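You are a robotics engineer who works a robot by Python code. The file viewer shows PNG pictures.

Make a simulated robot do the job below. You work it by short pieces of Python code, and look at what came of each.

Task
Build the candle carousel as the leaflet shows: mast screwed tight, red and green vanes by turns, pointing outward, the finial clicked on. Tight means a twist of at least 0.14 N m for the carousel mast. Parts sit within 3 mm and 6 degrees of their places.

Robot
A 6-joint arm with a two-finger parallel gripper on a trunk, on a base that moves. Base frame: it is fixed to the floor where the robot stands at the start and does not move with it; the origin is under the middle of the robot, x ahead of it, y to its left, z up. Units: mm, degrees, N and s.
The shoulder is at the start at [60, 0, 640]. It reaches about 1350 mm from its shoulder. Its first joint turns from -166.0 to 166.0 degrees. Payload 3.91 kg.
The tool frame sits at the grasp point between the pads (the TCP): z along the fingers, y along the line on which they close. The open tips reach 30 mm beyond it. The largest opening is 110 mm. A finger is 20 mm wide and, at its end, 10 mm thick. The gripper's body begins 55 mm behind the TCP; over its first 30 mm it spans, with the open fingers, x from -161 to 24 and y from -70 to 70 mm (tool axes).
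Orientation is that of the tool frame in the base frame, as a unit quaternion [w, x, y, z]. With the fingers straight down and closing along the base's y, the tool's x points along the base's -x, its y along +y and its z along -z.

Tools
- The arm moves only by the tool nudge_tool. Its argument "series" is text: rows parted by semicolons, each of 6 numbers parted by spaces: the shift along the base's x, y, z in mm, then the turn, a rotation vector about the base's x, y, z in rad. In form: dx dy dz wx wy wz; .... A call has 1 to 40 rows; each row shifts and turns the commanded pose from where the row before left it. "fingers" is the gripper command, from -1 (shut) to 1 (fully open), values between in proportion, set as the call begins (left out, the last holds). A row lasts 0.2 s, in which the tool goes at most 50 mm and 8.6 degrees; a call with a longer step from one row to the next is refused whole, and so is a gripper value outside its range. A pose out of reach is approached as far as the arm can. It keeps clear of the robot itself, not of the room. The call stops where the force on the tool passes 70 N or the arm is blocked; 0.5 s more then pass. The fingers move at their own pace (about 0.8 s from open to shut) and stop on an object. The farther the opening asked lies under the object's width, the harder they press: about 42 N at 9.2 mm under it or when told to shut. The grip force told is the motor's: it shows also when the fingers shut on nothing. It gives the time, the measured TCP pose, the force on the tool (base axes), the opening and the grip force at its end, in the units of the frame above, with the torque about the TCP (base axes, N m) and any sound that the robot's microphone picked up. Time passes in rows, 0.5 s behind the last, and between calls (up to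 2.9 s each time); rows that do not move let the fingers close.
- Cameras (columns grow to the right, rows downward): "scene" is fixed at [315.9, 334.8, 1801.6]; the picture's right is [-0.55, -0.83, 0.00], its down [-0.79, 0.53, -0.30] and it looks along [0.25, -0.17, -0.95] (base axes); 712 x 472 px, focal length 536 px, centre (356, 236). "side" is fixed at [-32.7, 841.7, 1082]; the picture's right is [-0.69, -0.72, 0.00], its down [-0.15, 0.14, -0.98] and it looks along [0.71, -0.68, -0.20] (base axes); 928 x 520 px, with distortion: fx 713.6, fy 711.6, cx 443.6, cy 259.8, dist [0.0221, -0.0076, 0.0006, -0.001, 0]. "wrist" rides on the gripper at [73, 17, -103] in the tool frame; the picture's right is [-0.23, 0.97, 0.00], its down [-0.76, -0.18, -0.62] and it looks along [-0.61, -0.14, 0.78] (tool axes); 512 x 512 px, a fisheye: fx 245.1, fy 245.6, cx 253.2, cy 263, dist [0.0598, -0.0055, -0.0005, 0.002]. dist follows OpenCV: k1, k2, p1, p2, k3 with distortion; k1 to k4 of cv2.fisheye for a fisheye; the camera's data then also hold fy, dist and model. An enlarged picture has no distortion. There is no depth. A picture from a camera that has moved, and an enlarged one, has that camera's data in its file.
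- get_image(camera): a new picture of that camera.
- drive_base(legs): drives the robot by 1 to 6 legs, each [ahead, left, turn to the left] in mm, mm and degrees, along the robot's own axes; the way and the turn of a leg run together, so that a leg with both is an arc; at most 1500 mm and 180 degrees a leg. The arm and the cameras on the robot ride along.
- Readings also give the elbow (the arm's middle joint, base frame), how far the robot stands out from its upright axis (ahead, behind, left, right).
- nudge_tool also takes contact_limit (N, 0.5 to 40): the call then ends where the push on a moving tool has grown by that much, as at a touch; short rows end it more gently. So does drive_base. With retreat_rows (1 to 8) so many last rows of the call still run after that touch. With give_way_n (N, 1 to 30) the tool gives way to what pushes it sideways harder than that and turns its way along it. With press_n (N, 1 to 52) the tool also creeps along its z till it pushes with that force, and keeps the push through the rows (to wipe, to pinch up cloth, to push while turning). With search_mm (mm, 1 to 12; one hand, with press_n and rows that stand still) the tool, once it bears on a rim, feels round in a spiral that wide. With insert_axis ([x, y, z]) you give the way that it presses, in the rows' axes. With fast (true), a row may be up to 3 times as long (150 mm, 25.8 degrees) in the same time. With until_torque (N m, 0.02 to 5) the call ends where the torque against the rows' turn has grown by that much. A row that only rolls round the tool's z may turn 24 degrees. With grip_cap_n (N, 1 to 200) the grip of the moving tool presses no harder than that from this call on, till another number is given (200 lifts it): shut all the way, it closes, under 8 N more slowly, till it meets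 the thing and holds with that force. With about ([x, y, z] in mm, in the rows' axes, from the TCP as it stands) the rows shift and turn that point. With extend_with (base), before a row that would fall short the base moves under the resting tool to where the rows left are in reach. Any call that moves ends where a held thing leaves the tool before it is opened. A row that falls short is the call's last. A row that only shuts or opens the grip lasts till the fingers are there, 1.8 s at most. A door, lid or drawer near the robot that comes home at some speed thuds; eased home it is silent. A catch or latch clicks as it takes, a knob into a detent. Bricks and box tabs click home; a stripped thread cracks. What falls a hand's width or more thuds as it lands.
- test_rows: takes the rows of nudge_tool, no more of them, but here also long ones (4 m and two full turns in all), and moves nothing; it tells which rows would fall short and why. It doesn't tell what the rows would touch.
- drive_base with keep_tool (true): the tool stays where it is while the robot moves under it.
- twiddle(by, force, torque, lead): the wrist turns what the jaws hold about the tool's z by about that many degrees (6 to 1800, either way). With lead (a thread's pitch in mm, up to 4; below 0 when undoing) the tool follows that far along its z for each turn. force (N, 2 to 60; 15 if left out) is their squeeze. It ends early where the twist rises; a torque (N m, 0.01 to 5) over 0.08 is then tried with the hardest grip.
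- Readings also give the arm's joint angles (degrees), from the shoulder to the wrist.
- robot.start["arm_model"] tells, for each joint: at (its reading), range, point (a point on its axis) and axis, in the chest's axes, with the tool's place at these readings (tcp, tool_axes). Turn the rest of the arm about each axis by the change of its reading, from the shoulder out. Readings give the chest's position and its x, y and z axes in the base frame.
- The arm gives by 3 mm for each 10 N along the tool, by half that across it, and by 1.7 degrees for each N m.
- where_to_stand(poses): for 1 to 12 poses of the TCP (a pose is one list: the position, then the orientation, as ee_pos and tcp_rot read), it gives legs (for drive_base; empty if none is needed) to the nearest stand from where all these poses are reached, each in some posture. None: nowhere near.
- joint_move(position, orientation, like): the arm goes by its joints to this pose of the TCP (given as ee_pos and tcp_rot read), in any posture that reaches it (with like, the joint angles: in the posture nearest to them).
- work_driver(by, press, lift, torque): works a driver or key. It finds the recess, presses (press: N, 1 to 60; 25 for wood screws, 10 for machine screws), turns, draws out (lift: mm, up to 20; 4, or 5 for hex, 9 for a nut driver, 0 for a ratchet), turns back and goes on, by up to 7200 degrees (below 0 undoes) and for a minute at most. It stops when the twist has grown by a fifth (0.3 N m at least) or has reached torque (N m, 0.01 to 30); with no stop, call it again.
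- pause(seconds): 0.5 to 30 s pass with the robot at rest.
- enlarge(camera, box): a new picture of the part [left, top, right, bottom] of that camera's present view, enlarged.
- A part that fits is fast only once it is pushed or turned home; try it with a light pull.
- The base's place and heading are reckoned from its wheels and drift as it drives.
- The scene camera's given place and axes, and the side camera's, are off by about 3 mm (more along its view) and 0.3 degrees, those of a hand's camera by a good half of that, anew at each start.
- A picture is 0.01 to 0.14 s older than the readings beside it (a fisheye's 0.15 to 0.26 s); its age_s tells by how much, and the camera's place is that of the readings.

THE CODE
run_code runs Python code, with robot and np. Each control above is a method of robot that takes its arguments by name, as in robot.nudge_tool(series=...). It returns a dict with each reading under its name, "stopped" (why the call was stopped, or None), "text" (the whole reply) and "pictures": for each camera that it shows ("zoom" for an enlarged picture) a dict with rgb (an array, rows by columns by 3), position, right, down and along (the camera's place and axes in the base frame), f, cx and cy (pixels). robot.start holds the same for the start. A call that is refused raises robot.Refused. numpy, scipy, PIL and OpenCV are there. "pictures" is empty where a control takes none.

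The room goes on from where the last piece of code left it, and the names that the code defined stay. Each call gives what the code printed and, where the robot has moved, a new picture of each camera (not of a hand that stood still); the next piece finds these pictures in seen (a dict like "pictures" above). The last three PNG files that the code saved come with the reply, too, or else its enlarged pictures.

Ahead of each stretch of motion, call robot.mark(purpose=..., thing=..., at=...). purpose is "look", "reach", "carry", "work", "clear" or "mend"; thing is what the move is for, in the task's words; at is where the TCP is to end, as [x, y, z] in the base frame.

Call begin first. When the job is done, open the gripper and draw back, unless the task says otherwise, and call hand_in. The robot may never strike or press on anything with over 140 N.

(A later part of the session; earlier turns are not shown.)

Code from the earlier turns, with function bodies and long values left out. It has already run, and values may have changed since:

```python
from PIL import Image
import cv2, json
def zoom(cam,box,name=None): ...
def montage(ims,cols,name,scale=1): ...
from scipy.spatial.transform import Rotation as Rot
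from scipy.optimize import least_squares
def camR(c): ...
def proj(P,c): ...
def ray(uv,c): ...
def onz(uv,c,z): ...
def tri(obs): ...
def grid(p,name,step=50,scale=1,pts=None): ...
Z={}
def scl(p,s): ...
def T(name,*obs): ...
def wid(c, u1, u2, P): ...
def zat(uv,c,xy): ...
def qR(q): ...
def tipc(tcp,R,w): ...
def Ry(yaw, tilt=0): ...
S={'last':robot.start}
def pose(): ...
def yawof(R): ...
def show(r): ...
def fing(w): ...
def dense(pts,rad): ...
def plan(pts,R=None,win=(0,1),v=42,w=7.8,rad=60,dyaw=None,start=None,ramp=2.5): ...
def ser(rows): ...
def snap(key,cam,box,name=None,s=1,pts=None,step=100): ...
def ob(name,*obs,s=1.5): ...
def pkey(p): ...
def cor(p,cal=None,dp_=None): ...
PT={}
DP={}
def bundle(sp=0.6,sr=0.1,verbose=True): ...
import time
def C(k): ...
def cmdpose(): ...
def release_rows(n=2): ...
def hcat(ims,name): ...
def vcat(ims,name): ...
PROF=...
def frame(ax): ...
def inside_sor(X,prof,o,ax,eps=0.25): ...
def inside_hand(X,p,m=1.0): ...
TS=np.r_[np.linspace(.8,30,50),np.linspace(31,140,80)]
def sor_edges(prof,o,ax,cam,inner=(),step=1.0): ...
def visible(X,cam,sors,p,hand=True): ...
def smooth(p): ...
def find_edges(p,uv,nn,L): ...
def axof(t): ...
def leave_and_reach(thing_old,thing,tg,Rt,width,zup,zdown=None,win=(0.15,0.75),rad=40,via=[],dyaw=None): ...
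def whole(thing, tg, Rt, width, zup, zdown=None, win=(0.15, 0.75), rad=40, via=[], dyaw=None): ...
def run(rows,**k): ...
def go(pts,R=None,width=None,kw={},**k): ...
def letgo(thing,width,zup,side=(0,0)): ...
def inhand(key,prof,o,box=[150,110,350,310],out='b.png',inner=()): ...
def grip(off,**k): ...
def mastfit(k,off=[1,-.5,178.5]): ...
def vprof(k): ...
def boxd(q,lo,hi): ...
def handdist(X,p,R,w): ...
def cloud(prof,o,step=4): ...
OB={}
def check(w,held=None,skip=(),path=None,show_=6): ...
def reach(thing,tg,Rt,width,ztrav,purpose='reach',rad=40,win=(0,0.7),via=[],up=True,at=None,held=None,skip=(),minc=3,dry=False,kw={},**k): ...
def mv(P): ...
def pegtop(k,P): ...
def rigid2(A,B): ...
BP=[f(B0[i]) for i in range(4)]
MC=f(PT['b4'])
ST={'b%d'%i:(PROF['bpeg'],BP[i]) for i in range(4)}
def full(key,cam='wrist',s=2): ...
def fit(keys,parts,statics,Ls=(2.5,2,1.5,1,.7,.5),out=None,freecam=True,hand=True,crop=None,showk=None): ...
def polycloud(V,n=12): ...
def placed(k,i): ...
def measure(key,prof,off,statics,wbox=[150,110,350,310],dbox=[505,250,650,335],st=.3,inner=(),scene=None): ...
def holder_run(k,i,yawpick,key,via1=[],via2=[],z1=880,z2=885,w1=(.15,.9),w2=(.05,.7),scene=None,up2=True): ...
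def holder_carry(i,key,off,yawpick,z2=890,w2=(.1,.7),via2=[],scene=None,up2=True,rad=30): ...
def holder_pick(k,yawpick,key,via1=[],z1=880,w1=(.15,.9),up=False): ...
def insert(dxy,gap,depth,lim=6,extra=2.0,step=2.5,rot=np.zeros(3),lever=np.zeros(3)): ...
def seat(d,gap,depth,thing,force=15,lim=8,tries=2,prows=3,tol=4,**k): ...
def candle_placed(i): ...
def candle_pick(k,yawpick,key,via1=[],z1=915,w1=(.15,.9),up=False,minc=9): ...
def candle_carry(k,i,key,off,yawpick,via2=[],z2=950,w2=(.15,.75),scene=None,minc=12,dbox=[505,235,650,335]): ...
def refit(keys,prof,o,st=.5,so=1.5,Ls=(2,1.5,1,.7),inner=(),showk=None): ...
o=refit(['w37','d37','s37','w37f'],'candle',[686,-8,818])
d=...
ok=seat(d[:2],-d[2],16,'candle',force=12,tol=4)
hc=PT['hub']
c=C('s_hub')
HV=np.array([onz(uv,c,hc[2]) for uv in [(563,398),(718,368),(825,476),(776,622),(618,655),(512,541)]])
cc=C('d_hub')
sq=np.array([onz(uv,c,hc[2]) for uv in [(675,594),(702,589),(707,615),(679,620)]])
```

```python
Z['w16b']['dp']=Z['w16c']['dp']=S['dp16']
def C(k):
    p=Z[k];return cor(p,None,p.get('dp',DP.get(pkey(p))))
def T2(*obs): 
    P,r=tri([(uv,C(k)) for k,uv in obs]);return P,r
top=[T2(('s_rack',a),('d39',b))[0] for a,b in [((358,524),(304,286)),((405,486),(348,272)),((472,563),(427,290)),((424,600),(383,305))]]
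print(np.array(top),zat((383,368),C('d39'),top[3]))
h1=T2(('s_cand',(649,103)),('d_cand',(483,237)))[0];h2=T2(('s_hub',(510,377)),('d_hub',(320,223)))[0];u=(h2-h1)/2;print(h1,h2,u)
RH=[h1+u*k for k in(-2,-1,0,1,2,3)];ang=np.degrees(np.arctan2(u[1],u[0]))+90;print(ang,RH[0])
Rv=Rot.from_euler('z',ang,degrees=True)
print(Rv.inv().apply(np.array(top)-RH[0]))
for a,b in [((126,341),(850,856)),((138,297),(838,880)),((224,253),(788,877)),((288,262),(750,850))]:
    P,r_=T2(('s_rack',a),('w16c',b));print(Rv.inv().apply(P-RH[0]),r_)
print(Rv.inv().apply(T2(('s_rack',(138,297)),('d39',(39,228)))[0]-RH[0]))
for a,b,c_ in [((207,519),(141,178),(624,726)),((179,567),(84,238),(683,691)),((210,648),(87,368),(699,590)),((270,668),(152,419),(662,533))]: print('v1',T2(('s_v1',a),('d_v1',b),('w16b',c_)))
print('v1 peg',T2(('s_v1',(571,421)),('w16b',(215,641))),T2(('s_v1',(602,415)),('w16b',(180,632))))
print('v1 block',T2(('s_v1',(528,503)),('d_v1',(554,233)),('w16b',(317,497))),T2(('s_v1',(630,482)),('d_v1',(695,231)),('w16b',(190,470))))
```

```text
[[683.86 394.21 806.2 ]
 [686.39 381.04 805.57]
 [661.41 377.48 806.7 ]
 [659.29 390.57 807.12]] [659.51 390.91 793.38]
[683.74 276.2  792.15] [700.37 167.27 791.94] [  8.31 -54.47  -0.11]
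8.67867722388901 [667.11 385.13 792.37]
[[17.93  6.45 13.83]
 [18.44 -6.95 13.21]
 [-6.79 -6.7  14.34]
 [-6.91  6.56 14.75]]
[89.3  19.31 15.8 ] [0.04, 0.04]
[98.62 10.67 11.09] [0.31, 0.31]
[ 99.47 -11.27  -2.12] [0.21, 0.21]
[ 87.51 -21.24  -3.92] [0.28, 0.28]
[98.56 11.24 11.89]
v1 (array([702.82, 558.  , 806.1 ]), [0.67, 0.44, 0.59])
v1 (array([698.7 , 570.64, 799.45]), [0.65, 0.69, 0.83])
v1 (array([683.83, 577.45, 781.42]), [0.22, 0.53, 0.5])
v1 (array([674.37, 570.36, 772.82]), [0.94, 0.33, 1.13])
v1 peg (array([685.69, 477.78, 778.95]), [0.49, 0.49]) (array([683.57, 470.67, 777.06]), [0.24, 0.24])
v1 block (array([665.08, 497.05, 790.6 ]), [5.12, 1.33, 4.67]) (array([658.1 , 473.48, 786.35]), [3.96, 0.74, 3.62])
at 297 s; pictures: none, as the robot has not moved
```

```python
def prism(poly,z0,z1,M=np.eye(3),t=np.zeros(3)):
    poly=np.array(poly,float);n=len(poly);V=np.vstack([np.c_[poly,np.full(n,z0)],np.c_[poly,np.full(n,z1)]])
    N=[[0,0,-1],[0,0,1]]+[[b[1]-a[1],a[0]-b[0],0] for a,b in zip(poly,np.roll(poly,-1,0))];N=np.array(N,float);N/=np.linalg.norm(N,axis=1)[:,None]
    E=[(i,(i+1)%n,0,2+i) for i in range(n)]+[(n+i,n+(i+1)%n,1,2+i) for i in range(n)]+[(i,n+i,2+(i-1)%n,2+i) for i in range(n)]
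    V=V@M.T+t;N=N@M.T;return dict(V=V,N=N,D=(V@N.T).max(0),E=E)
def rect(x0,x1,y0,y1): return [(x0,y0),(x1,y0),(x1,y1),(x0,y1)]
VP=np.array([7,18.3,6.8,14,4,16,7.3,88.5,22.5,99,12.3,1.5,28,7.])
def vane(p=None):
    a,L,w,h,pg,pl,b0,xw,bw,xt,bt,th,pit,zc=VP if p is None else p
    return dict(solids=[prism(rect(-a,L,-w,w),0,h),prism(rect(-pg,pg,-pg,pg),-pl,0),
        prism([(L-1,-b0),(xw,-bw),(xt,-bt),(xt,bt),(xw,bw),(L-1,b0)],-th,th,Rot.from_euler('x',pit,degrees=True).as_matrix(),np.array([0,0,zc]))],lines=[])
def hubmodel():
    hexa=[(49.5*np.cos(a),49.5*np.sin(a)) for a in np.radians(30+60*np.arange(6))];lines=[]
    for a in np.radians(60*np.arange(6)):
        q=Rot.from_euler('z',a).apply(np.c_[np.array(rect(32-4.25,32+4.25,-4.25,4.25)),np.full(4,18.)]);lines+=list(zip(q,np.roll(q,-1,0)))
    q=np.array([[3.3*np.cos(a),3.3*np.sin(a),18] for a in np.radians(30*np.arange(12))]);lines+=list(zip(q,np.roll(q,-1,0)))
    return dict(solids=[prism(hexa,0,18)],lines=lines)
def inside_poly(X,m,o,R,eps=.3):
    q=(X-o)@R.as_matrix();ins=np.zeros(X.shape[:-1],bool)
    for s in m['solids']: ins|=((q@s['N'].T-s['D'])<-eps).all(-1)
    return ins
def edge_ids(m,c,step=1.5):
    ids=[]
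    for si,s in enumerate(m['solids']):
        fr=s['N']@c-s['D']>0
        for i,j,f1,f2 in s['E']:
            if fr[f1] or fr[f2]:
                L=np.linalg.norm(s['V'][i]-s['V'][j]);n=int(L/(step if L<30 else 2.5*step))
                if n>=1: ids+=[(si,i,j,t,1. if fr[f1]!=fr[f2] else .45) for t in (np.arange(n)+.5)/n*(1-1.6/L)+.8/L]
    if c[2]>18:
        for li,(a,b) in enumerate(m['lines']):
            n=max(1,int(np.linalg.norm(a-b)/step));ids+=[(-1,li,0,t,1.) for t in (np.arange(n)+.5)/n*.8+.1]
    return ids
def edge_pts(m,ids):
    A=np.array([m['solids'][s]['V'][i] if s>=0 else m['lines'][i][0] for s,i,j,t,w in ids]);B=np.array([m['solids'][s]['V'][j] if s>=0 else m['lines'][i][1] for s,i,j,t,w in ids]);t=np.array([q[3] for q in ids])[:,None]
    return A+t*(B-A),(B-A)/np.linalg.norm(B-A,axis=1)[:,None]
def fitp(objs,Ls=(2.5,1.8,1.2,.8,.6),out=None,shape=False,freecam=None,occ=[],mg=50,size=620):
    # objs: dict(m,o,R,keys,so,sr,mask); so/sr priors (0 = fixed); freecam: sigma pair for the wrist camera
    n=len(objs);x=np.zeros(6*n+6+(len(VP) if shape else 0))
    sig=np.concatenate([np.r_[np.ones(3)*q.get('so',3),np.ones(3)*q.get('sr',3)] for q in objs]+[np.repeat(freecam or (1e-3,1e-3),3)]+([np.r_[np.ones(12)*.7,3,.7]] if shape else []))+1e-4
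    def st(x):
        mv_=vane(VP+x[6*n+6:]) if shape else None
        return [(mv_ if shape and q.get('isvane',True) else q['m'],q['o']+x[6*i:6*i+3],Rot.from_rotvec(np.radians(x[6*i+3:6*i+6]))*q['R']) for i,q in enumerate(objs)]
    def cam(k,x):
        p=Z[k];return cor(p,None,x[6*n:6*n+6]+p.get('dp',np.zeros(6))) if freecam else C(k)
    for L in Ls:
        O=st(x);data=[]
        for j,q in enumerate(objs):
            m,o,R=O[j]
            for k in q['keys']:
                p=Z[k];c=cam(k,x);H,W=p['rgb'].shape[:2];ids=edge_ids(m,R.inv().apply(c['position']-o))
                P,Tn=edge_pts(m,ids);X=o+R.apply(P);uv=proj(X,c);ok=(uv[:,0]>6)&(uv[:,0]<W-6)&(uv[:,1]>6)&(uv[:,1]<H-6)&((X-c['position'])@c['along']>15)
                if 'mask' in q: ok&=q['mask'](P,X)
                dd=c['position']-X;dd/=np.linalg.norm(dd,axis=1)[:,None];Y=X[:,None]+dd[:,None]*TS[None,:,None]
                ok&=~inside_hand(Y,p).any(1)
                for m2,o2,R2 in O+occ:
                    if np.linalg.norm(o2-o)<170: ok&=~inside_poly(Y,m2,o2,R2).any(1)
                if ok.sum()<3:continue
                ids=[a for a,b in zip(ids,ok) if b];P,Tn,X,uv=P[ok],Tn[ok],X[ok],uv[ok]
                t2=proj(X+.05*R.apply(Tn),c)-uv;nn=np.c_[-t2[:,1],t2[:,0]];nn/=np.linalg.norm(nn,axis=1)[:,None]+1e-12
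                ppm=c['f']/np.median(np.linalg.norm(X-c['position'],axis=1) if c.get('model')=='fisheye' else (X-c['position'])@c['along'])
                e,w=find_edges(p,uv,nn,max(2.5,np.ceil(L*ppm)));data.append((k,j,ids,P,uv+nn*e[:,None],nn,w*np.array([a[4] for a in ids]),ppm))
        def res(x):
            O=st(x);R_=[];cs={k:cam(k,x) for k in {d_[0] for d_ in data}}
            for k,j,ids,P,tg,nn,w,ppm in data:
                m,o,R=O[j]
                if shape:P=edge_pts(m,ids)[0]
                e=((proj(o+R.apply(P),cs[k])-tg)*nn).sum(1)/ppm/(0.15+L*.25)
                R_.append(np.sign(e)*np.sqrt(np.log1p(e*e))*w*np.sqrt(min(1,25/len(P)))*(1+L*.5))
            return np.concatenate(R_+[x/sig])
        x=least_squares(res,x,max_nfev=15).x
    O=st(x)
    if out:
        ims=[]
        for k in dict.fromkeys(d_[0] for d_ in data):
            if k.endswith('f'):continue
            im=Z[k]['rgb'].copy();c=cam(k,x);al=[]
            if Z[k]['cam']=='wrist': im=(255*(im/255.)**.7).astype(np.uint8)
            for kk,j,ids,P,tg,nn,w,ppm in data:
                if kk!=k:continue
                for u in proj(O[j][1]+O[j][2].apply(edge_pts(O[j][0],ids)[0]),c):
                    cv2.circle(im,(int(u[0]*16),int(u[1]*16)),16,(255,0,255) if j==0 else (0,255,255),-1,cv2.LINE_AA,4);al.append(u)
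            al=np.array(al);lo=np.maximum(al.min(0)-mg,0).astype(int);hi=(al.max(0)+mg).astype(int);im=im[lo[1]:hi[1],lo[0]:hi[0]]
            if max(im.shape)>size: s_=size/max(im.shape);im=cv2.resize(im,None,fx=s_,fy=s_,interpolation=cv2.INTER_AREA)
            ims.append(im)
        rows_=[ims[i:i+3] for i in range(0,len(ims),3)]
        vcat([np.hstack([np.pad(i,((0,max(a.shape[0] for a in r_)-i.shape[0]),(0,4),(0,0))) for i in r_]) for r_ in rows_],out)
    return [(o,R) for m,o,R in O],x[6*n:6*n+6],(VP+x[6*n+6:] if shape else None)
def kabsch(A,B):
    A=np.array(A,float);B=np.array(B,float);R,_=Rot.align_vectors(B-B.mean(0),A-A.mean(0));return B.mean(0)-R.apply(A.mean(0)),R
def ypr(R): return R.as_euler('ZYX',degrees=True).round(1)
bv=vane()['solids'][2]['V'];BT=bv[[10,9,8,7]]  # top face: +wide,+tip,-tip,-wide
V1=kabsch(np.vstack([BT,[[0,4,-16]]]),[[702.8,558,806.1],[698.7,570.6,799.5],[683.8,577.5,781.4],[674.4,570.4,772.8],[684.6,474.2,778]])
V2=kabsch(np.vstack([BT,[[5.6,0,14]]]),[PT['v2_%d'%i] for i in range(4)]+[[510.1,222.7,800]])
print(V1[0],ypr(V1[1]),V2[0],ypr(V2[1]))
above=lambda P,X:P[:,2]>-.1
Rs=Rv*Rot.from_euler('y',1.8,degrees=True)
objs=[dict(m=vane(),o=V1[0],R=V1[1],keys=['s_v1','d_v1','w16b']),dict(m=vane(),o=V2[0],R=V2[1],keys=['s_v2','w7b','d_tree'],mask=lambda P,X:P[:,2]>-.1),
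      dict(m=vane(),o=RH[0]+[0,0,.5],R=Rs,keys=['s_rack','d39'],mask=above),dict(m=vane(),o=RH[1]+[0,0,.5],R=Rs,keys=['s_rack','d39'],mask=above),
      dict(m=vane(),o=RH[3]+[0,0,.5],R=Rs,keys=['s_hub','d39'],mask=above),dict(m=vane(),o=RH[5]+[0,0,.5],R=Rs,keys=['s_hub','d_hub'],mask=above)]
t0=time.time();VV,_,VP2=fitp(objs,shape=True,out='a.png',Ls=(2.5,1.5,.8));print(time.time()-t0,VP2)
for o,R in VV:print(o,ypr(R))
```

```text
[697.07 477.71 769.58] [ 99.2 -14.1 100. ] [511.76 230.5  787.17] [-104.4    8.9   -2.3]
29.502203702926636 [ 6.58 17.86  6.9  13.6   4.08 16.05  7.71 88.64 22.61 98.64 12.17  0.94 27.77  6.84]
[696.29 478.27 769.69] [100.1 -14.   98. ]
[512.44 229.96 786.55] [-104.9    8.1   -1.4]
[667.6  385.29 793.01] [8.3 2.1 1.2]
[675.86 330.85 792.91] [8.3 2.  1.1]
[692.28 221.98 792.73] [8.1 2.1 1.1]
[708.68 113.22 792.54] [7.8 2.2 1.2]
at 297 s; pictures: a.png
```

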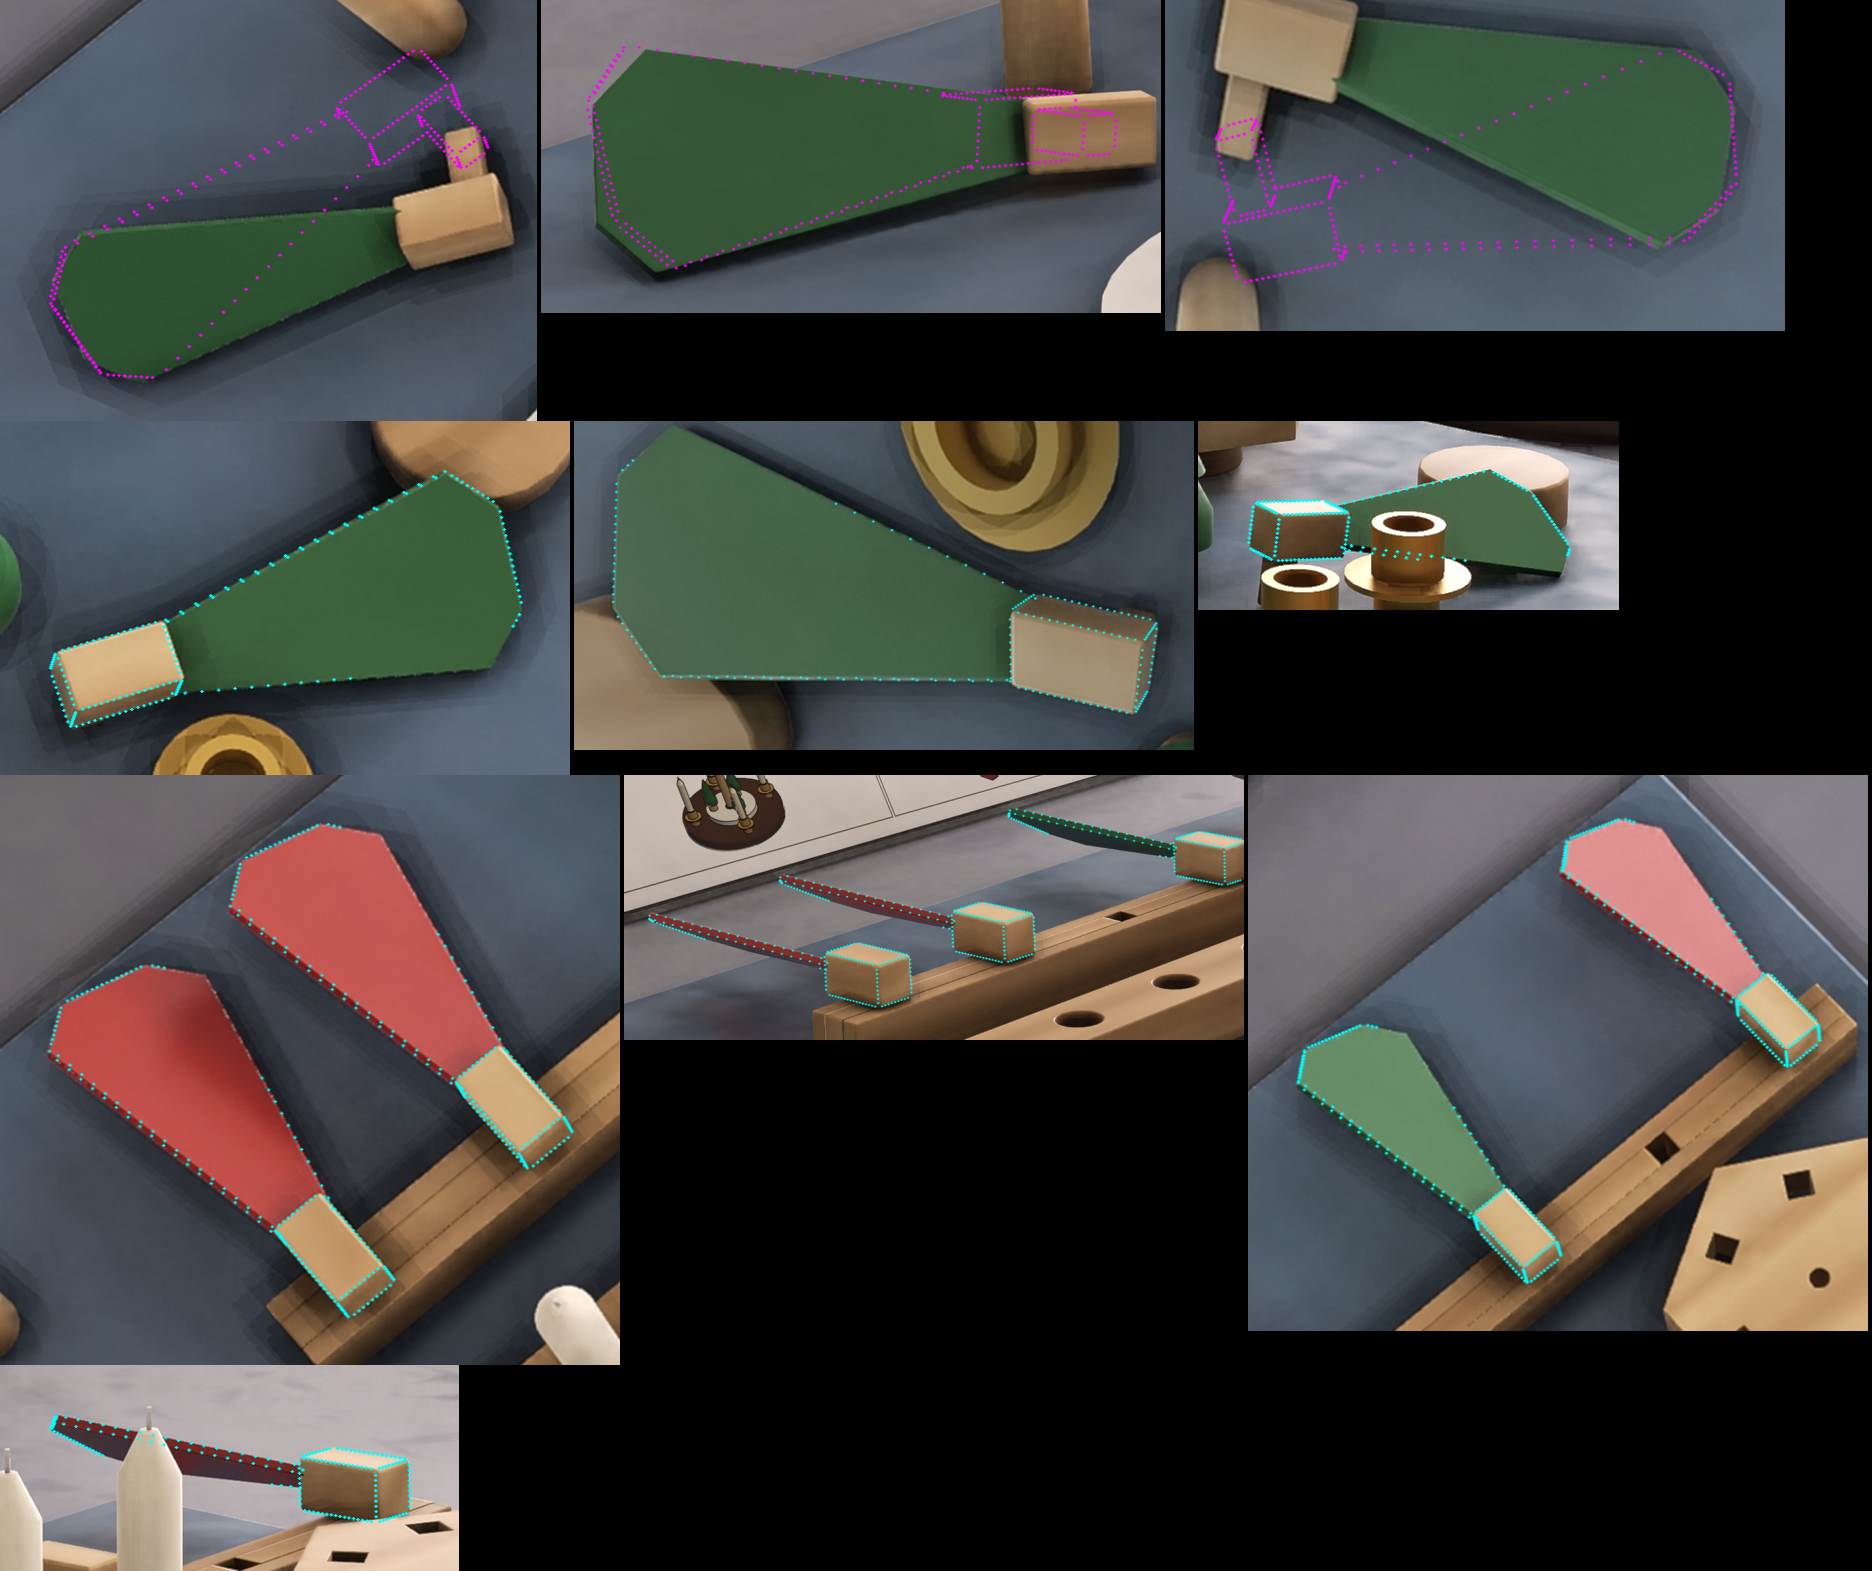

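```python
V1=kabsch(np.vstack([BT[::-1],[[0,-4,-16]]]),[[702.8,558,806.1],[698.7,570.6,799.5],[683.8,577.5,781.4],[674.4,570.4,772.8],[684.6,474.2,778]]);print(V1[0],ypr(V1[1]))
VP=VP2.copy();VP[11]=1.3
objs[0].update(o=V1[0],R=V1[1])
for q,(o,R) in zip(objs[1:],VV[1:]):q.update(o=o,R=R)
objs[1]['mask']=lambda P,X:(P[:,2]>-.1)|(P[:,0]>15)
for q in objs[2:]:q['mask']=lambda P,X:(P[:,2]>-.1)|(P[:,0]>15)
VV,_,VP2=fitp(objs,shape=True,Ls=(2.5,1.5,.8,.6));VP=VP2.copy();print(VP)
for o,R in VV:print(o,ypr(R))
VM=vane()
_=fitp([dict(m=VM,o=VV[0][0],R=VV[0][1],keys=['s_v1','d_v1','w16b'])],Ls=(.6,),out='a.png')
o,R=VV[0];print(R.as_matrix());print(o+R.apply(VM['solids'][0]['V']));print(o+R.apply(VM['solids'][1]['V']));print(o+R.apply(VM['solids'][2]['V']))
```

```text
[668.91 478.37 778.04] [ 72.2  -5.6 -75.5]
[ 6.8  17.73  6.94 13.52  4.11 16.13  7.55 88.21 22.62 98.16 11.81  1.1  27.43  6.71]
[668.81 478.98 778.07] [ 72.7  -6.2 -75.3]
[512.49 229.75 786.54] [-105.2    8.    -1. ]
[667.87 385.22 792.98] [8.3 1.9 0.9]
[676.08 330.88 792.93] [8.3 1.9 0.8]
[692.52 221.97 792.72] [8.3 1.8 0.8]
[708.91 113.14 792.52] [8.2 1.8 0.7]
[[ 0.3  -0.21 -0.93]
 [ 0.95  0.18  0.26]
 [ 0.11 -0.96  0.25]]
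[[668.26 471.31 784.01]
 [675.52 494.58 786.66]
 [672.6  497.02 773.32]
 [665.34 473.75 770.67]
 [655.66 474.86 787.41]
 [662.93 498.13 790.07]
 [660.01 500.56 776.73]
 [652.74 477.29 774.07]]
[[683.49 470.13 777.51]
 [685.92 477.93 778.4 ]
 [684.19 479.37 770.5 ]
 [681.76 471.57 769.61]
 [668.46 474.36 781.58]
 [670.89 482.16 782.47]
 [669.16 483.6  774.57]
 [666.73 475.8  773.68]]
[[672.97 494.36 786.41]
 [703.44 558.02 805.26]
 [699.72 570.46 798.36]
 [685.17 576.99 780.94]
 [675.56 570.53 771.89]
 [663.67 498.53 775.27]
 [671.37 494.69 787.87]
 [701.83 558.36 806.72]
 [698.12 570.79 799.83]
 [683.57 577.32 782.41]
 [673.96 570.87 773.36]
 [662.06 498.87 776.74]]
at 297 s; pictures: a.png
```

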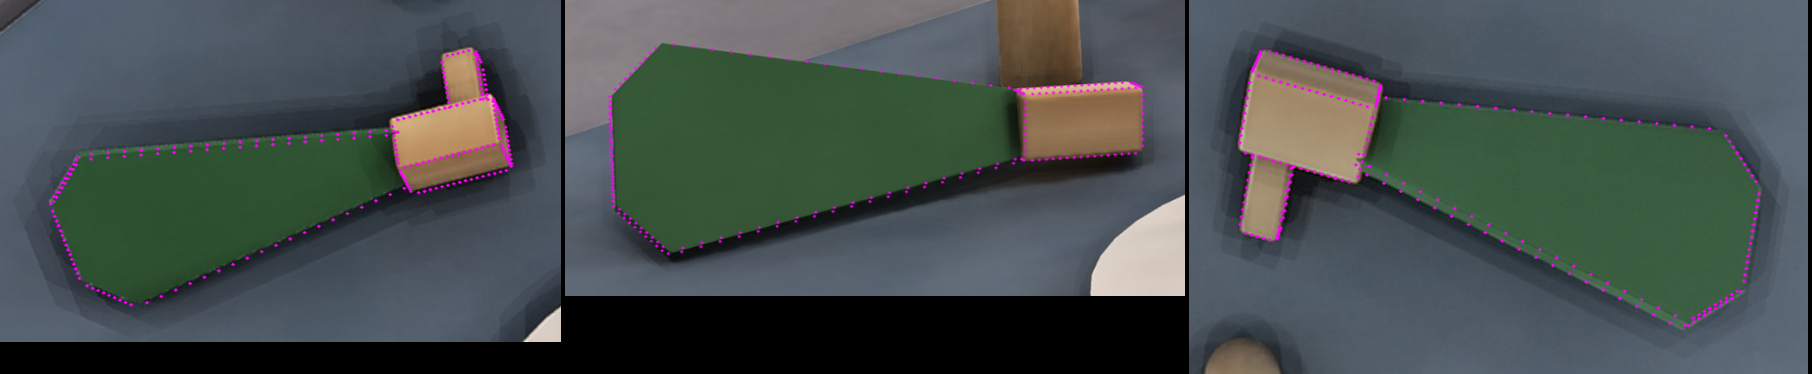

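```python
AM=robot.start['arm_model'];JI=[0,1,3,4,5,6];Q0=np.array(AM['at'])[JI];RNG=np.array(AM['range'])[JI];JP=np.array(AM['point'])[JI];JA=np.array(AM['axis'])[JI];JA/=np.linalg.norm(JA,axis=1)[:,None]
CH=np.array([61.8,.5,639.6]);TA=Rot.from_matrix(np.array(AM['tool_axes']).T)
def fk(q,pts=False):
    R=Rot.identity();t=np.zeros(3);L=[]
    for a,p,d in zip(JA,JP,np.radians(np.array(q)-Q0)):
        L.append(R.apply(p)+t+CH);r=Rot.from_rotvec(a*d);t=t+R.apply(p-r.apply(p));R=R*r
    out=(R.apply(AM['tcp'])+t+CH,R*TA)
    return out+(L,) if pts else out
def ik(p,R,q0):
    def f(q):
        a,b=fk(q);return np.r_[a-p,300*(b*R.inv()).as_rotvec()]
    s=least_squares(f,np.array(q0,float));return s.x,np.abs(s.fun).max()
def qnow(): return np.array(S['last']['joint angles'])[JI]
print(fk(qnow())[0],pose()[0],np.degrees((fk(qnow())[1]*pose()[1].inv()).magnitude()),RNG.tolist())
pit=np.radians(VP[12]);yb=np.array([0,np.cos(pit),np.sin(pit)]);nb=np.array([0,-np.sin(pit),np.cos(pit)])
def bladegrip(x=48,depth=-1,beta=0):
    z=np.cos(np.radians(beta))*yb-np.sin(np.radians(beta))*np.array([1,0,0]);G=Rot.from_matrix(np.array([np.cross(nb,z),nb,z]).T)
    return np.array([x,0,VP[13]])+depth*yb-30*z,G
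gp,G=bladegrip()
o,R=VV[0];pk=(o+R.apply(gp),R*G);print(pk[0]);qp,e=ik(*pk,[-32,30,70,0,90,-40]);print('pick',qp,e)
for th in(-144.3,-84.3,-24.3):
    Rv_=Rot.from_euler('z',th,degrees=True);o_=np.r_[MC[:2],998]+Rv_.apply([32,0,0]);pl=(o_+Rv_.apply(gp),Rv_*G)
    for q0 in([0,0,120,60,60,0],[0,0,120,-60,-60,0],[0,0,120,-60,60,150],[0,0,120,120,60,150]):
        q,e=ik(*pl,q0);q=(q+180)%360-180;print(th,pl[0],q,round(e,2),((q>RNG[:,0])&(q<RNG[:,1])).all())
```

```text
[557.71 -22.06 877.89] [559.1 -21.5 874.9] 0.2385605387098882 [[-164.0, 164.0], [-84.0, 118.0], [2.0, 147.0], [-164.0, 164.0], [-115.0, 115.0], [-172.0, 172.0]]
[695.88 517.72 807.82]
pick [-31.23  33.28  77.79  33.92  95.43 -48.66] 3.410605131648481e-13
-144.3 [ 546.09 -100.78  990.43] [ -7.21  -9.32 142.08  51.2  -90.07  49.69] 0.0 True
-144.3 [ 546.09 -100.78  990.43] [ -7.21  -9.32 142.08  51.2  -90.07  49.69] 0.0 True
-144.3 [ 546.09 -100.78  990.43] [  -7.2    -9.32  142.07 -128.8    90.07 -130.32] 0.0 True
-144.3 [ 546.09 -100.78  990.43] [  -7.2    -9.32  142.07 -128.8    90.07 -130.32] 0.0 True
-84.3 [ 607.68 -158.77  990.43] [ 25.63  -6.95 139.86 151.52  75.93 -66.94] 0.0 True
-84.3 [ 607.68 -158.77  990.43] [ 25.64  -6.95 139.86 -28.49 -75.93 113.07] 0.0 True
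-84.3 [ 607.68 -158.77  990.43] [ 25.64  -6.95 139.86 -28.49 -75.93 113.07] 0.0 True
-84.3 [ 607.68 -158.77  990.43] [ 25.63  -6.95 139.86 151.52  75.93 -66.94] 0.0 True
-24.3 [ 688.71 -134.44  990.43] [ 28.39  12.92 116.57 109.51 109.9  -34.98] 0.0 True
-24.3 [ 688.71 -134.44  990.43] [  28.4    12.92  116.56  -70.5  -109.9   145.03] 0.0 True
-24.3 [ 688.71 -134.44  990.43] [  28.4    12.92  116.56  -70.5  -109.9   145.03] 0.0 True
-24.3 [ 688.71 -134.44  990.43] [ 28.39  12.92 116.57 109.51 109.9  -34.98] 0.0 True
at 297 s; pictures: none, as the robot has not moved
```

```python
def vcloud(o,R,m=None):
    m=m or VM;out=[]
    for s in m['solids']:
        n=len(s['V'])//2;out+=[polycloud(s['V'][:n],14 if n>4 else 5),polycloud(s['V'][n:],14 if n>4 else 5)]
    return o+R.apply(np.vstack(out))
VN=['v1','v2','r0','r1','gr','r2']
for n,(o,R) in zip(VN,VV):OB[n]=vcloud(o,R)
OB['rack']=np.vstack([RH[0]+t*(RH[5]-RH[0])+Rv.apply([s,0,0]) for t in np.linspace(-.05,1.05,70) for s in(-10,-5,0,5,10)])
OB['crack']=np.vstack([np.r_[PT['cand0'][:2],790.5]+t*np.r_[(PT['cand3']-PT['cand0'])[:2],0]+Rv.apply([s,0,0]) for t in np.linspace(-.16,1.16,45) for s in(-15,-8,0,8,15)])
OB['puck']=cloud([(23,0),(23,19)],[519.4,121.4,770]);OB['pin']=cloud([(3,0),(3,14)],[715.4,468.3,770])
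HM=hubmodel();(H0,),_,_=fitp([dict(m=HM,o=PT['hub']-[0,0,18],R=Rot.from_euler('z',38.6,degrees=True),keys=['s_hub','d_hub'],so=1,sr=.7)]);print(H0[0],ypr(H0[1]))
r=letgo('candle',28,932)
tg=np.r_[H0[0][:2],818]
r=reach('hub',tg,Ry(8.6),102,890,up=False,via=[[560,30,938]],win=(.15,.85),minc=5)
snap('w40','wrist',[130,110,370,330],None,2)
(Hh,),_,_=fitp([dict(m=HM,o=H0[0],R=H0[1],keys=['w40'],so=2,sr=.5)],out='a.png',Ls=(4,2.5,1.5,1,.6))
tcp,R=pose();off=R.inv().apply(Hh[0]-tcp);print(Hh[0],ypr(Hh[1]),off)
```

```text
[631.87 152.03 785.82] [38.5 -0.1  0. ]
t 298.0 pos [557.1, -21.4, 931.2] yaw 108.0 z-axis [0.001, 0.002, -1.0] F [-0.9, 0.6, 0.5] T [-0.04, -0.04, -0.04] w 27.7 gf 0.1 stop None
    joints allow a turn about the tool's z of: [280.0, -60.0]
    meas-cmd [-2.   0.1 -0.8]
clearance: crack/finger 22@16, mast/camera 34@2, mast/body 40@0, C3/finger 48@1, mast/finger 49@0, rack/finger 50@16 rows 17
t 301.8 pos [631.8, 152.4, 817.0] yaw 8.5 z-axis [-0.008, -0.007, -1.0] F [0.1, 0.0, -0.3] T [-0.01, -0.03, -0.02] w 102.0 gf 0.0 stop None
    joints allow a turn about the tool's z of: [160.0, -180.0]
    meas-cmd [-0.07  0.37 -0.  ]
[630.91 150.61 781.59] [38.5 -0.1  0. ] [ 0.84 -1.44 35.42]
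at 302 s; pictures: scene, wrist, side, a.png
```

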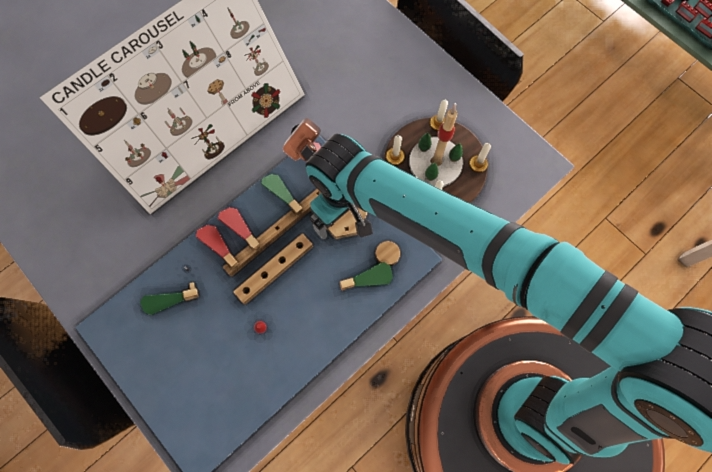

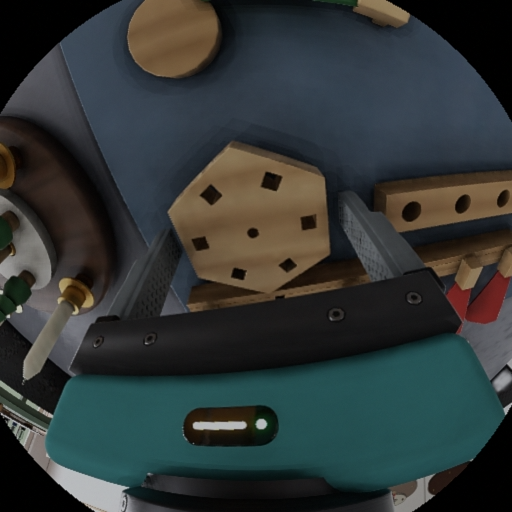

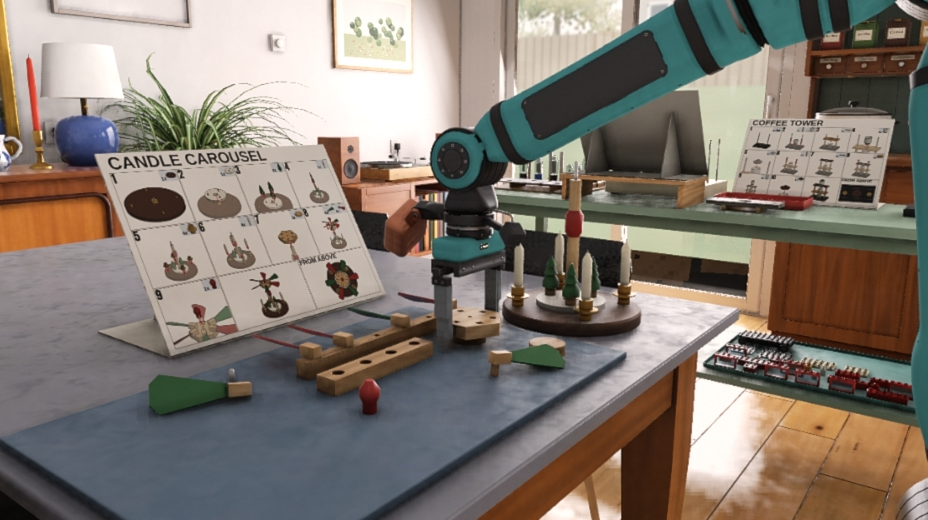

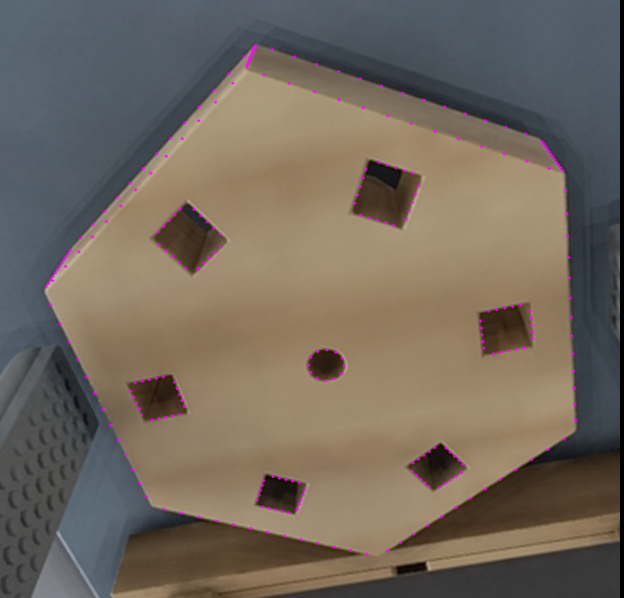

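```python
p=snap('d40','side',[410,275,530,360],None,1)
im=p['rgb'].copy()
for u in proj(tipc(tcp,R,102),C('d40')):cv2.circle(im,(int(u[0]),int(u[1])),2,(255,0,255),-1)
for u in proj(H0[0]+H0[1].apply(HM['solids'][0]['V']),C('d40')):cv2.circle(im,(int(u[0]),int(u[1])),2,(0,255,255),-1)
Image.fromarray(im).save('a.png');print(p['f']/((tcp-p['position'])@p['along']))
```

```text
4.3870189583844725
at 302 s; pictures: a.png
```

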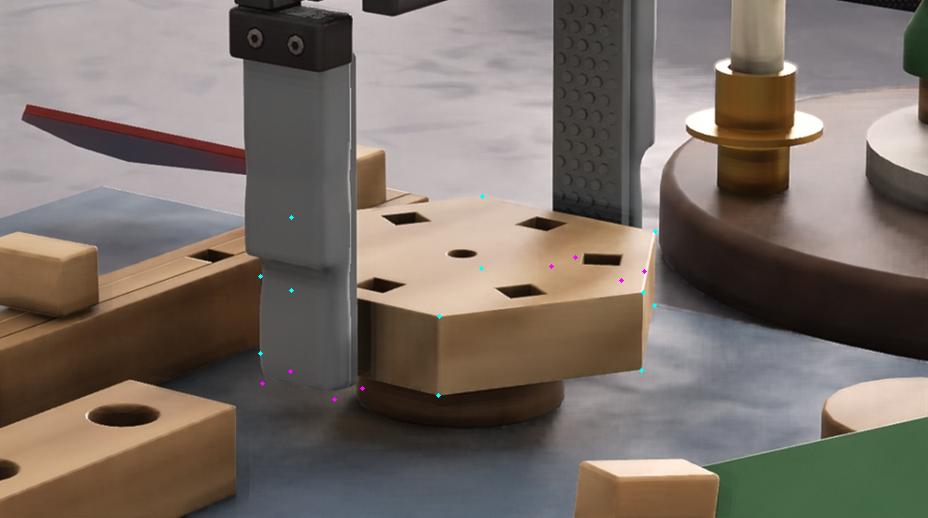

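```python
snap('s41','scene',[410,80,500,150],None,1.5);snap('d41','side',[520,155,630,245],None,1)
top_prof=[(9.05,142.5),(9.05,189),(3,189),(3,217),(2.1,218)]
dpc,rr=fit(['s41','d41'],[dict(prof=top_prof,o=np.r_[MC[:2],791.],so=1.5,st=.01)],[],freecam=False,out='a.png',Ls=(1.5,1,.7,.5));print(rr)
PIN=rr[0][0]+[0,0,218];print(PIN)
```

```text
[(array([626.38, -76.51, 791.  ]), array([-0., -0.]))]
[ 626.38  -76.51 1009.  ]
at 302 s; pictures: a.png
```

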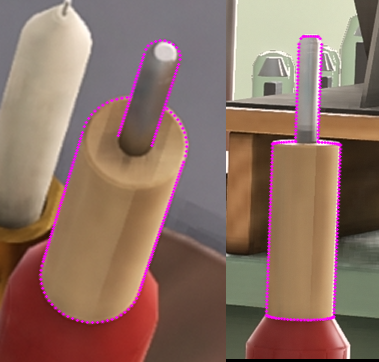

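```python
tcp,R=pose();lv=(Ry(8.5)*R.inv()).as_rotvec()*.8
r=run([np.r_[R.apply([0,-1.0,0]),lv],np.zeros(6)],fingers=-1,grip_cap_n=200);assert 82<r['width']<89
HBX=[([-50,-25,15],[50,25,34]),([-25,-43,15],[25,43,34])]
off=np.array([1.2,0,33.]);Rt=Ry(-54.3);tg=PIN+[0,0,6]-Rt.apply(off)
r=reach('hub',tg,Rt,None,1078,'carry',at=tg-[0,0,35],held=HBX,win=(.2,.8),rad=60,minc=4);print(tg)
def hubfit(k,o,R_,so=3,sr=1,extra=[],**kw):
    snap('s'+k,'scene',[405,55,515,150],None,1.5);snap('d'+k,'side',[505,135,650,225],None,1)
    (H,),_,_=fitp([dict(m=HM,o=o,R=R_,keys=['s'+k,'d'+k],so=so,sr=sr)],out='a.png',Ls=(3,2,1.2,.8,.6),size=800,**kw);print('hub',H[0],ypr(H[1]));return H
tcp,R=pose();H=hubfit('42',tcp+R.apply(off),Rot.from_euler('z',yawof(R)+30,degrees=True));print(PIN-H[0])
```

```text
t 303.1 pos [632.1, 150.8, 818.0] yaw 8.6 z-axis [0.004, 0.0, -1.0] F [-0.4, 0.6, 1.3] T [-0.03, 0.06, -0.05] w 85.2 gf 42.2 stop None
    joints allow a turn about the tool's z of: [160.0, -170.0]
    meas-cmd [ 0.11 -0.39  0.99]
clearance: mast/held 4@15, rack/held 10@1, r2/held 22@1, crack/finger 32@0, gr/held 32@1, mast/finger 40@15 rows 16
Traceback (most recent call last):
  File "code76", line 6, in <module>
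    r=reach('hub',tg,Rt,None,1078,'carry',at=tg-[0,0,35],held=HBX,win=(.2,.8),rad=60,minc=4);print(tg)
  File "code48", line 47, in reach
    assert m>minc,'too close'
           ^^^^^^
AssertionError: too close
at 303 s; pictures: scene, wrist, side
```

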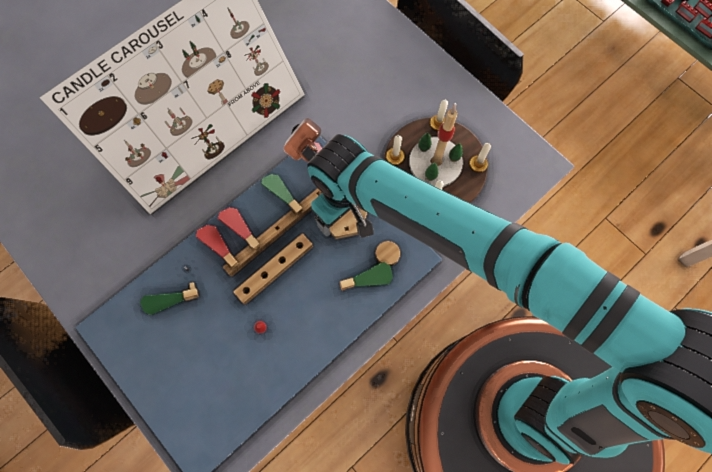

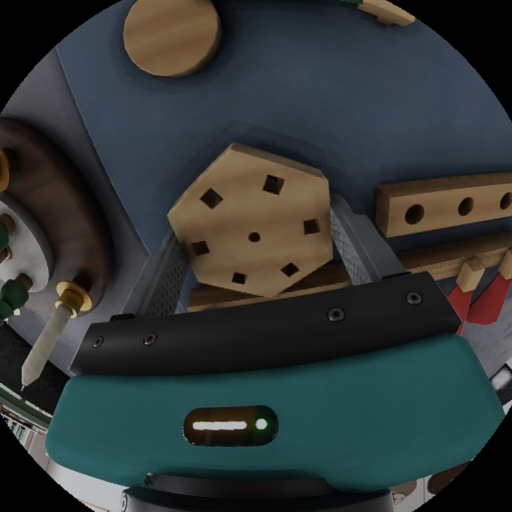

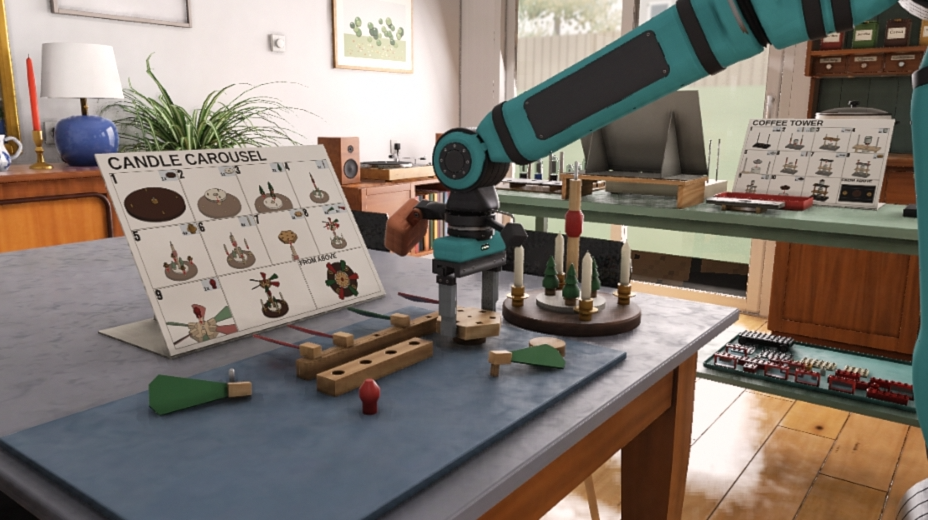

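```python
off=np.array([1.0,0,33.]);Rt=Ry(-54.3);tg=PIN+[0,0,8]-Rt.apply(off)
r=reach('hub',tg,Rt,None,1082,'carry',at=tg-[0,0,37],held=HBX,win=(.2,.8),rad=60,minc=4);print(tg)
def hubfit(k,o,R_,so=3,sr=1,extra=[],**kw):
    snap('s'+k,'scene',[405,55,515,150],None,1.5);snap('d'+k,'side',[505,135,650,225],None,1)
    (H,),_,_=fitp([dict(m=HM,o=o,R=R_,keys=['s'+k,'d'+k],so=so,sr=sr)],out='a.png',Ls=(3,2,1.2,.8,.6),size=800,**kw);print('hub',H[0],ypr(H[1]));return H
tcp,R=pose();H=hubfit('42',tcp+R.apply(off),Rot.from_euler('z',yawof(R)+30,degrees=True));print(PIN-H[0])
```

```text
clearance: mast/held 6@15, rack/held 10@1, r2/held 22@1, crack/finger 32@0, gr/held 32@1, mast/finger 41@15 rows 16
t 306.6 pos [627.6, -77.2, 1050.8] yaw -54.5 z-axis [0.0, 0.0, -1.0] F [-0.3, 0.1, -1.0] T [-0.02, -0.02, -0.02] w 85.2 gf 41.9 stop None
    joints allow a turn about the tool's z of: [120.0, -220.0]
    meas-cmd [0.64 0.12 1.8 ]
[ 626.96  -77.32 1050.  ]
hub [ 627.78  -76.35 1018.05] [-24.4   1.1   1. ]
[-1.41 -0.16 -9.05]
at 307 s; pictures: scene, wrist, side, a.png
```

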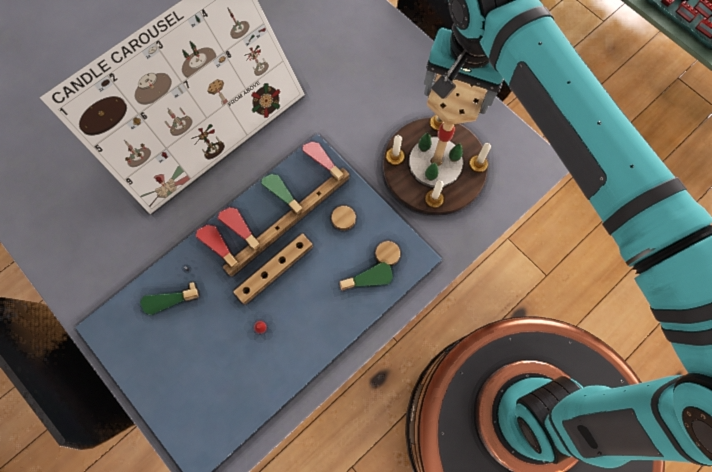

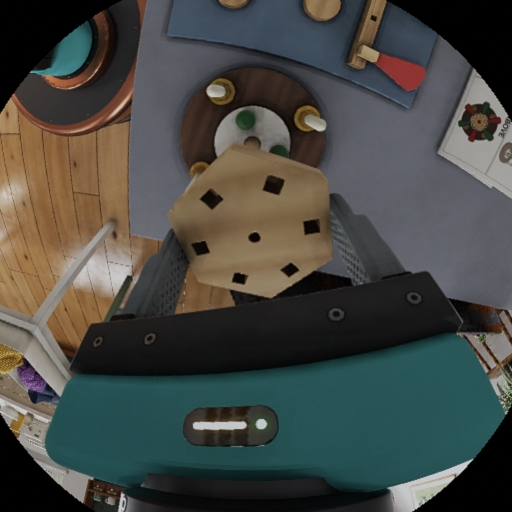

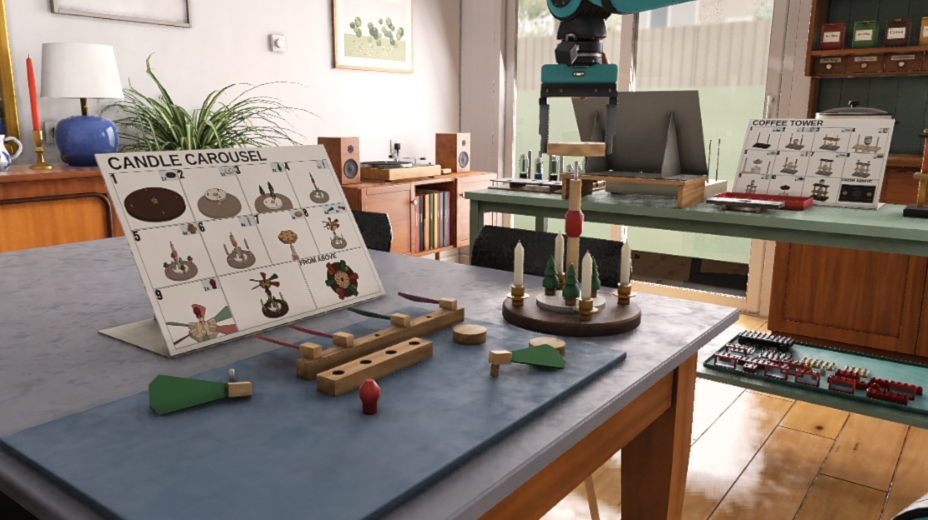

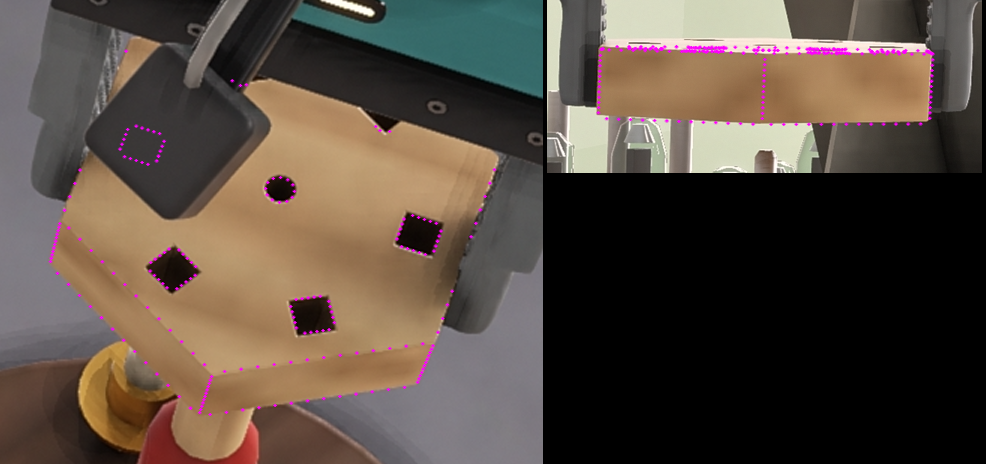

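```python
def hubmodel(s=4.45):
    hexa=[(49.5*np.cos(a),49.5*np.sin(a)) for a in np.radians(30+60*np.arange(6))];lines=[]
    for a in np.radians(60*np.arange(6)):
        q=Rot.from_euler('z',a).apply(np.c_[np.array(rect(32-s,32+s,-s,s)),np.full(4,18.)]);lines+=list(zip(q,np.roll(q,-1,0)))
    q=np.array([[3.4*np.cos(a),3.4*np.sin(a),18] for a in np.radians(30*np.arange(12))]);lines+=list(zip(q,np.roll(q,-1,0)))
    return dict(solids=[prism(hexa,0,18)],lines=lines)
HM=hubmodel()
_edge_ids=edge_ids
def edge_ids(m,c,step=1.5):
    ids=_edge_ids(m,c,step)
    if (c[2]-18)/np.linalg.norm(c)<.2: ids=[a for a in ids if a[0]>=0]
    return ids
(H,),_,_=fitp([dict(m=HM,o=np.array([627.3,-76.3,1018.6]),R=Rot.from_euler('z',-24.4,degrees=True),keys=['s42','d42'],so=1.5,sr=.3)],out='a.png',Ls=(1,.8,.6,.5),size=800);print('hub',H[0],ypr(H[1]),PIN-H[0])
```

```text
hub [ 627.82  -76.12 1019.44] [-24.5  -0.2   0.3] [ -1.45  -0.39 -10.44]
at 307 s; pictures: a.png
```

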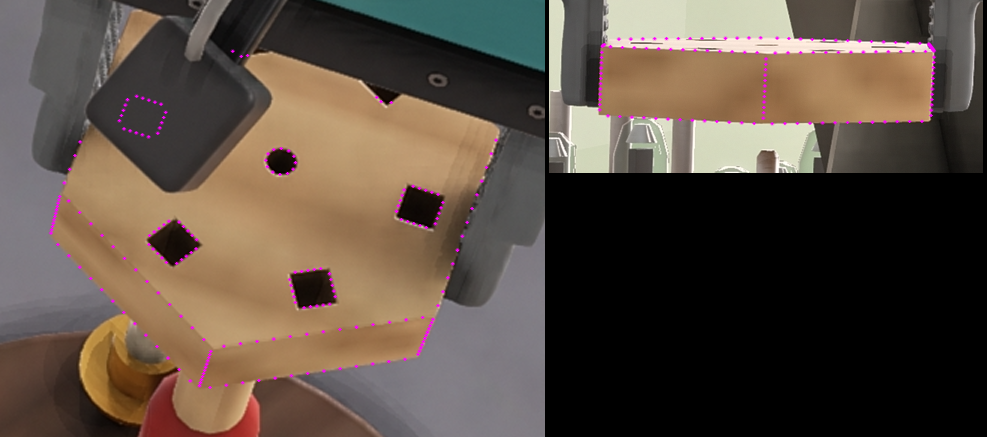

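```python
c=C('d42');im=Z['d42']['rgb'].copy();print(proj([PIN,PIN-[0,0,29],H[0],H[0]+[0,0,18]],c))
for u in proj([PIN,PIN-[0,0,29],H[0]],c):cv2.circle(im,(int(round(u[0])),int(round(u[1]))),1,(255,0,255),-1)
Image.fromarray(cv2.resize(im[20:320,260:660],None,fx=2,fy=2,interpolation=cv2.INTER_CUBIC)).save('a.png')
```

```text
[[458.05 151.76]
 [453.97 259.73]
 [454.23 112.43]
 [456.77  44.61]]
at 307 s; pictures: a.png
```

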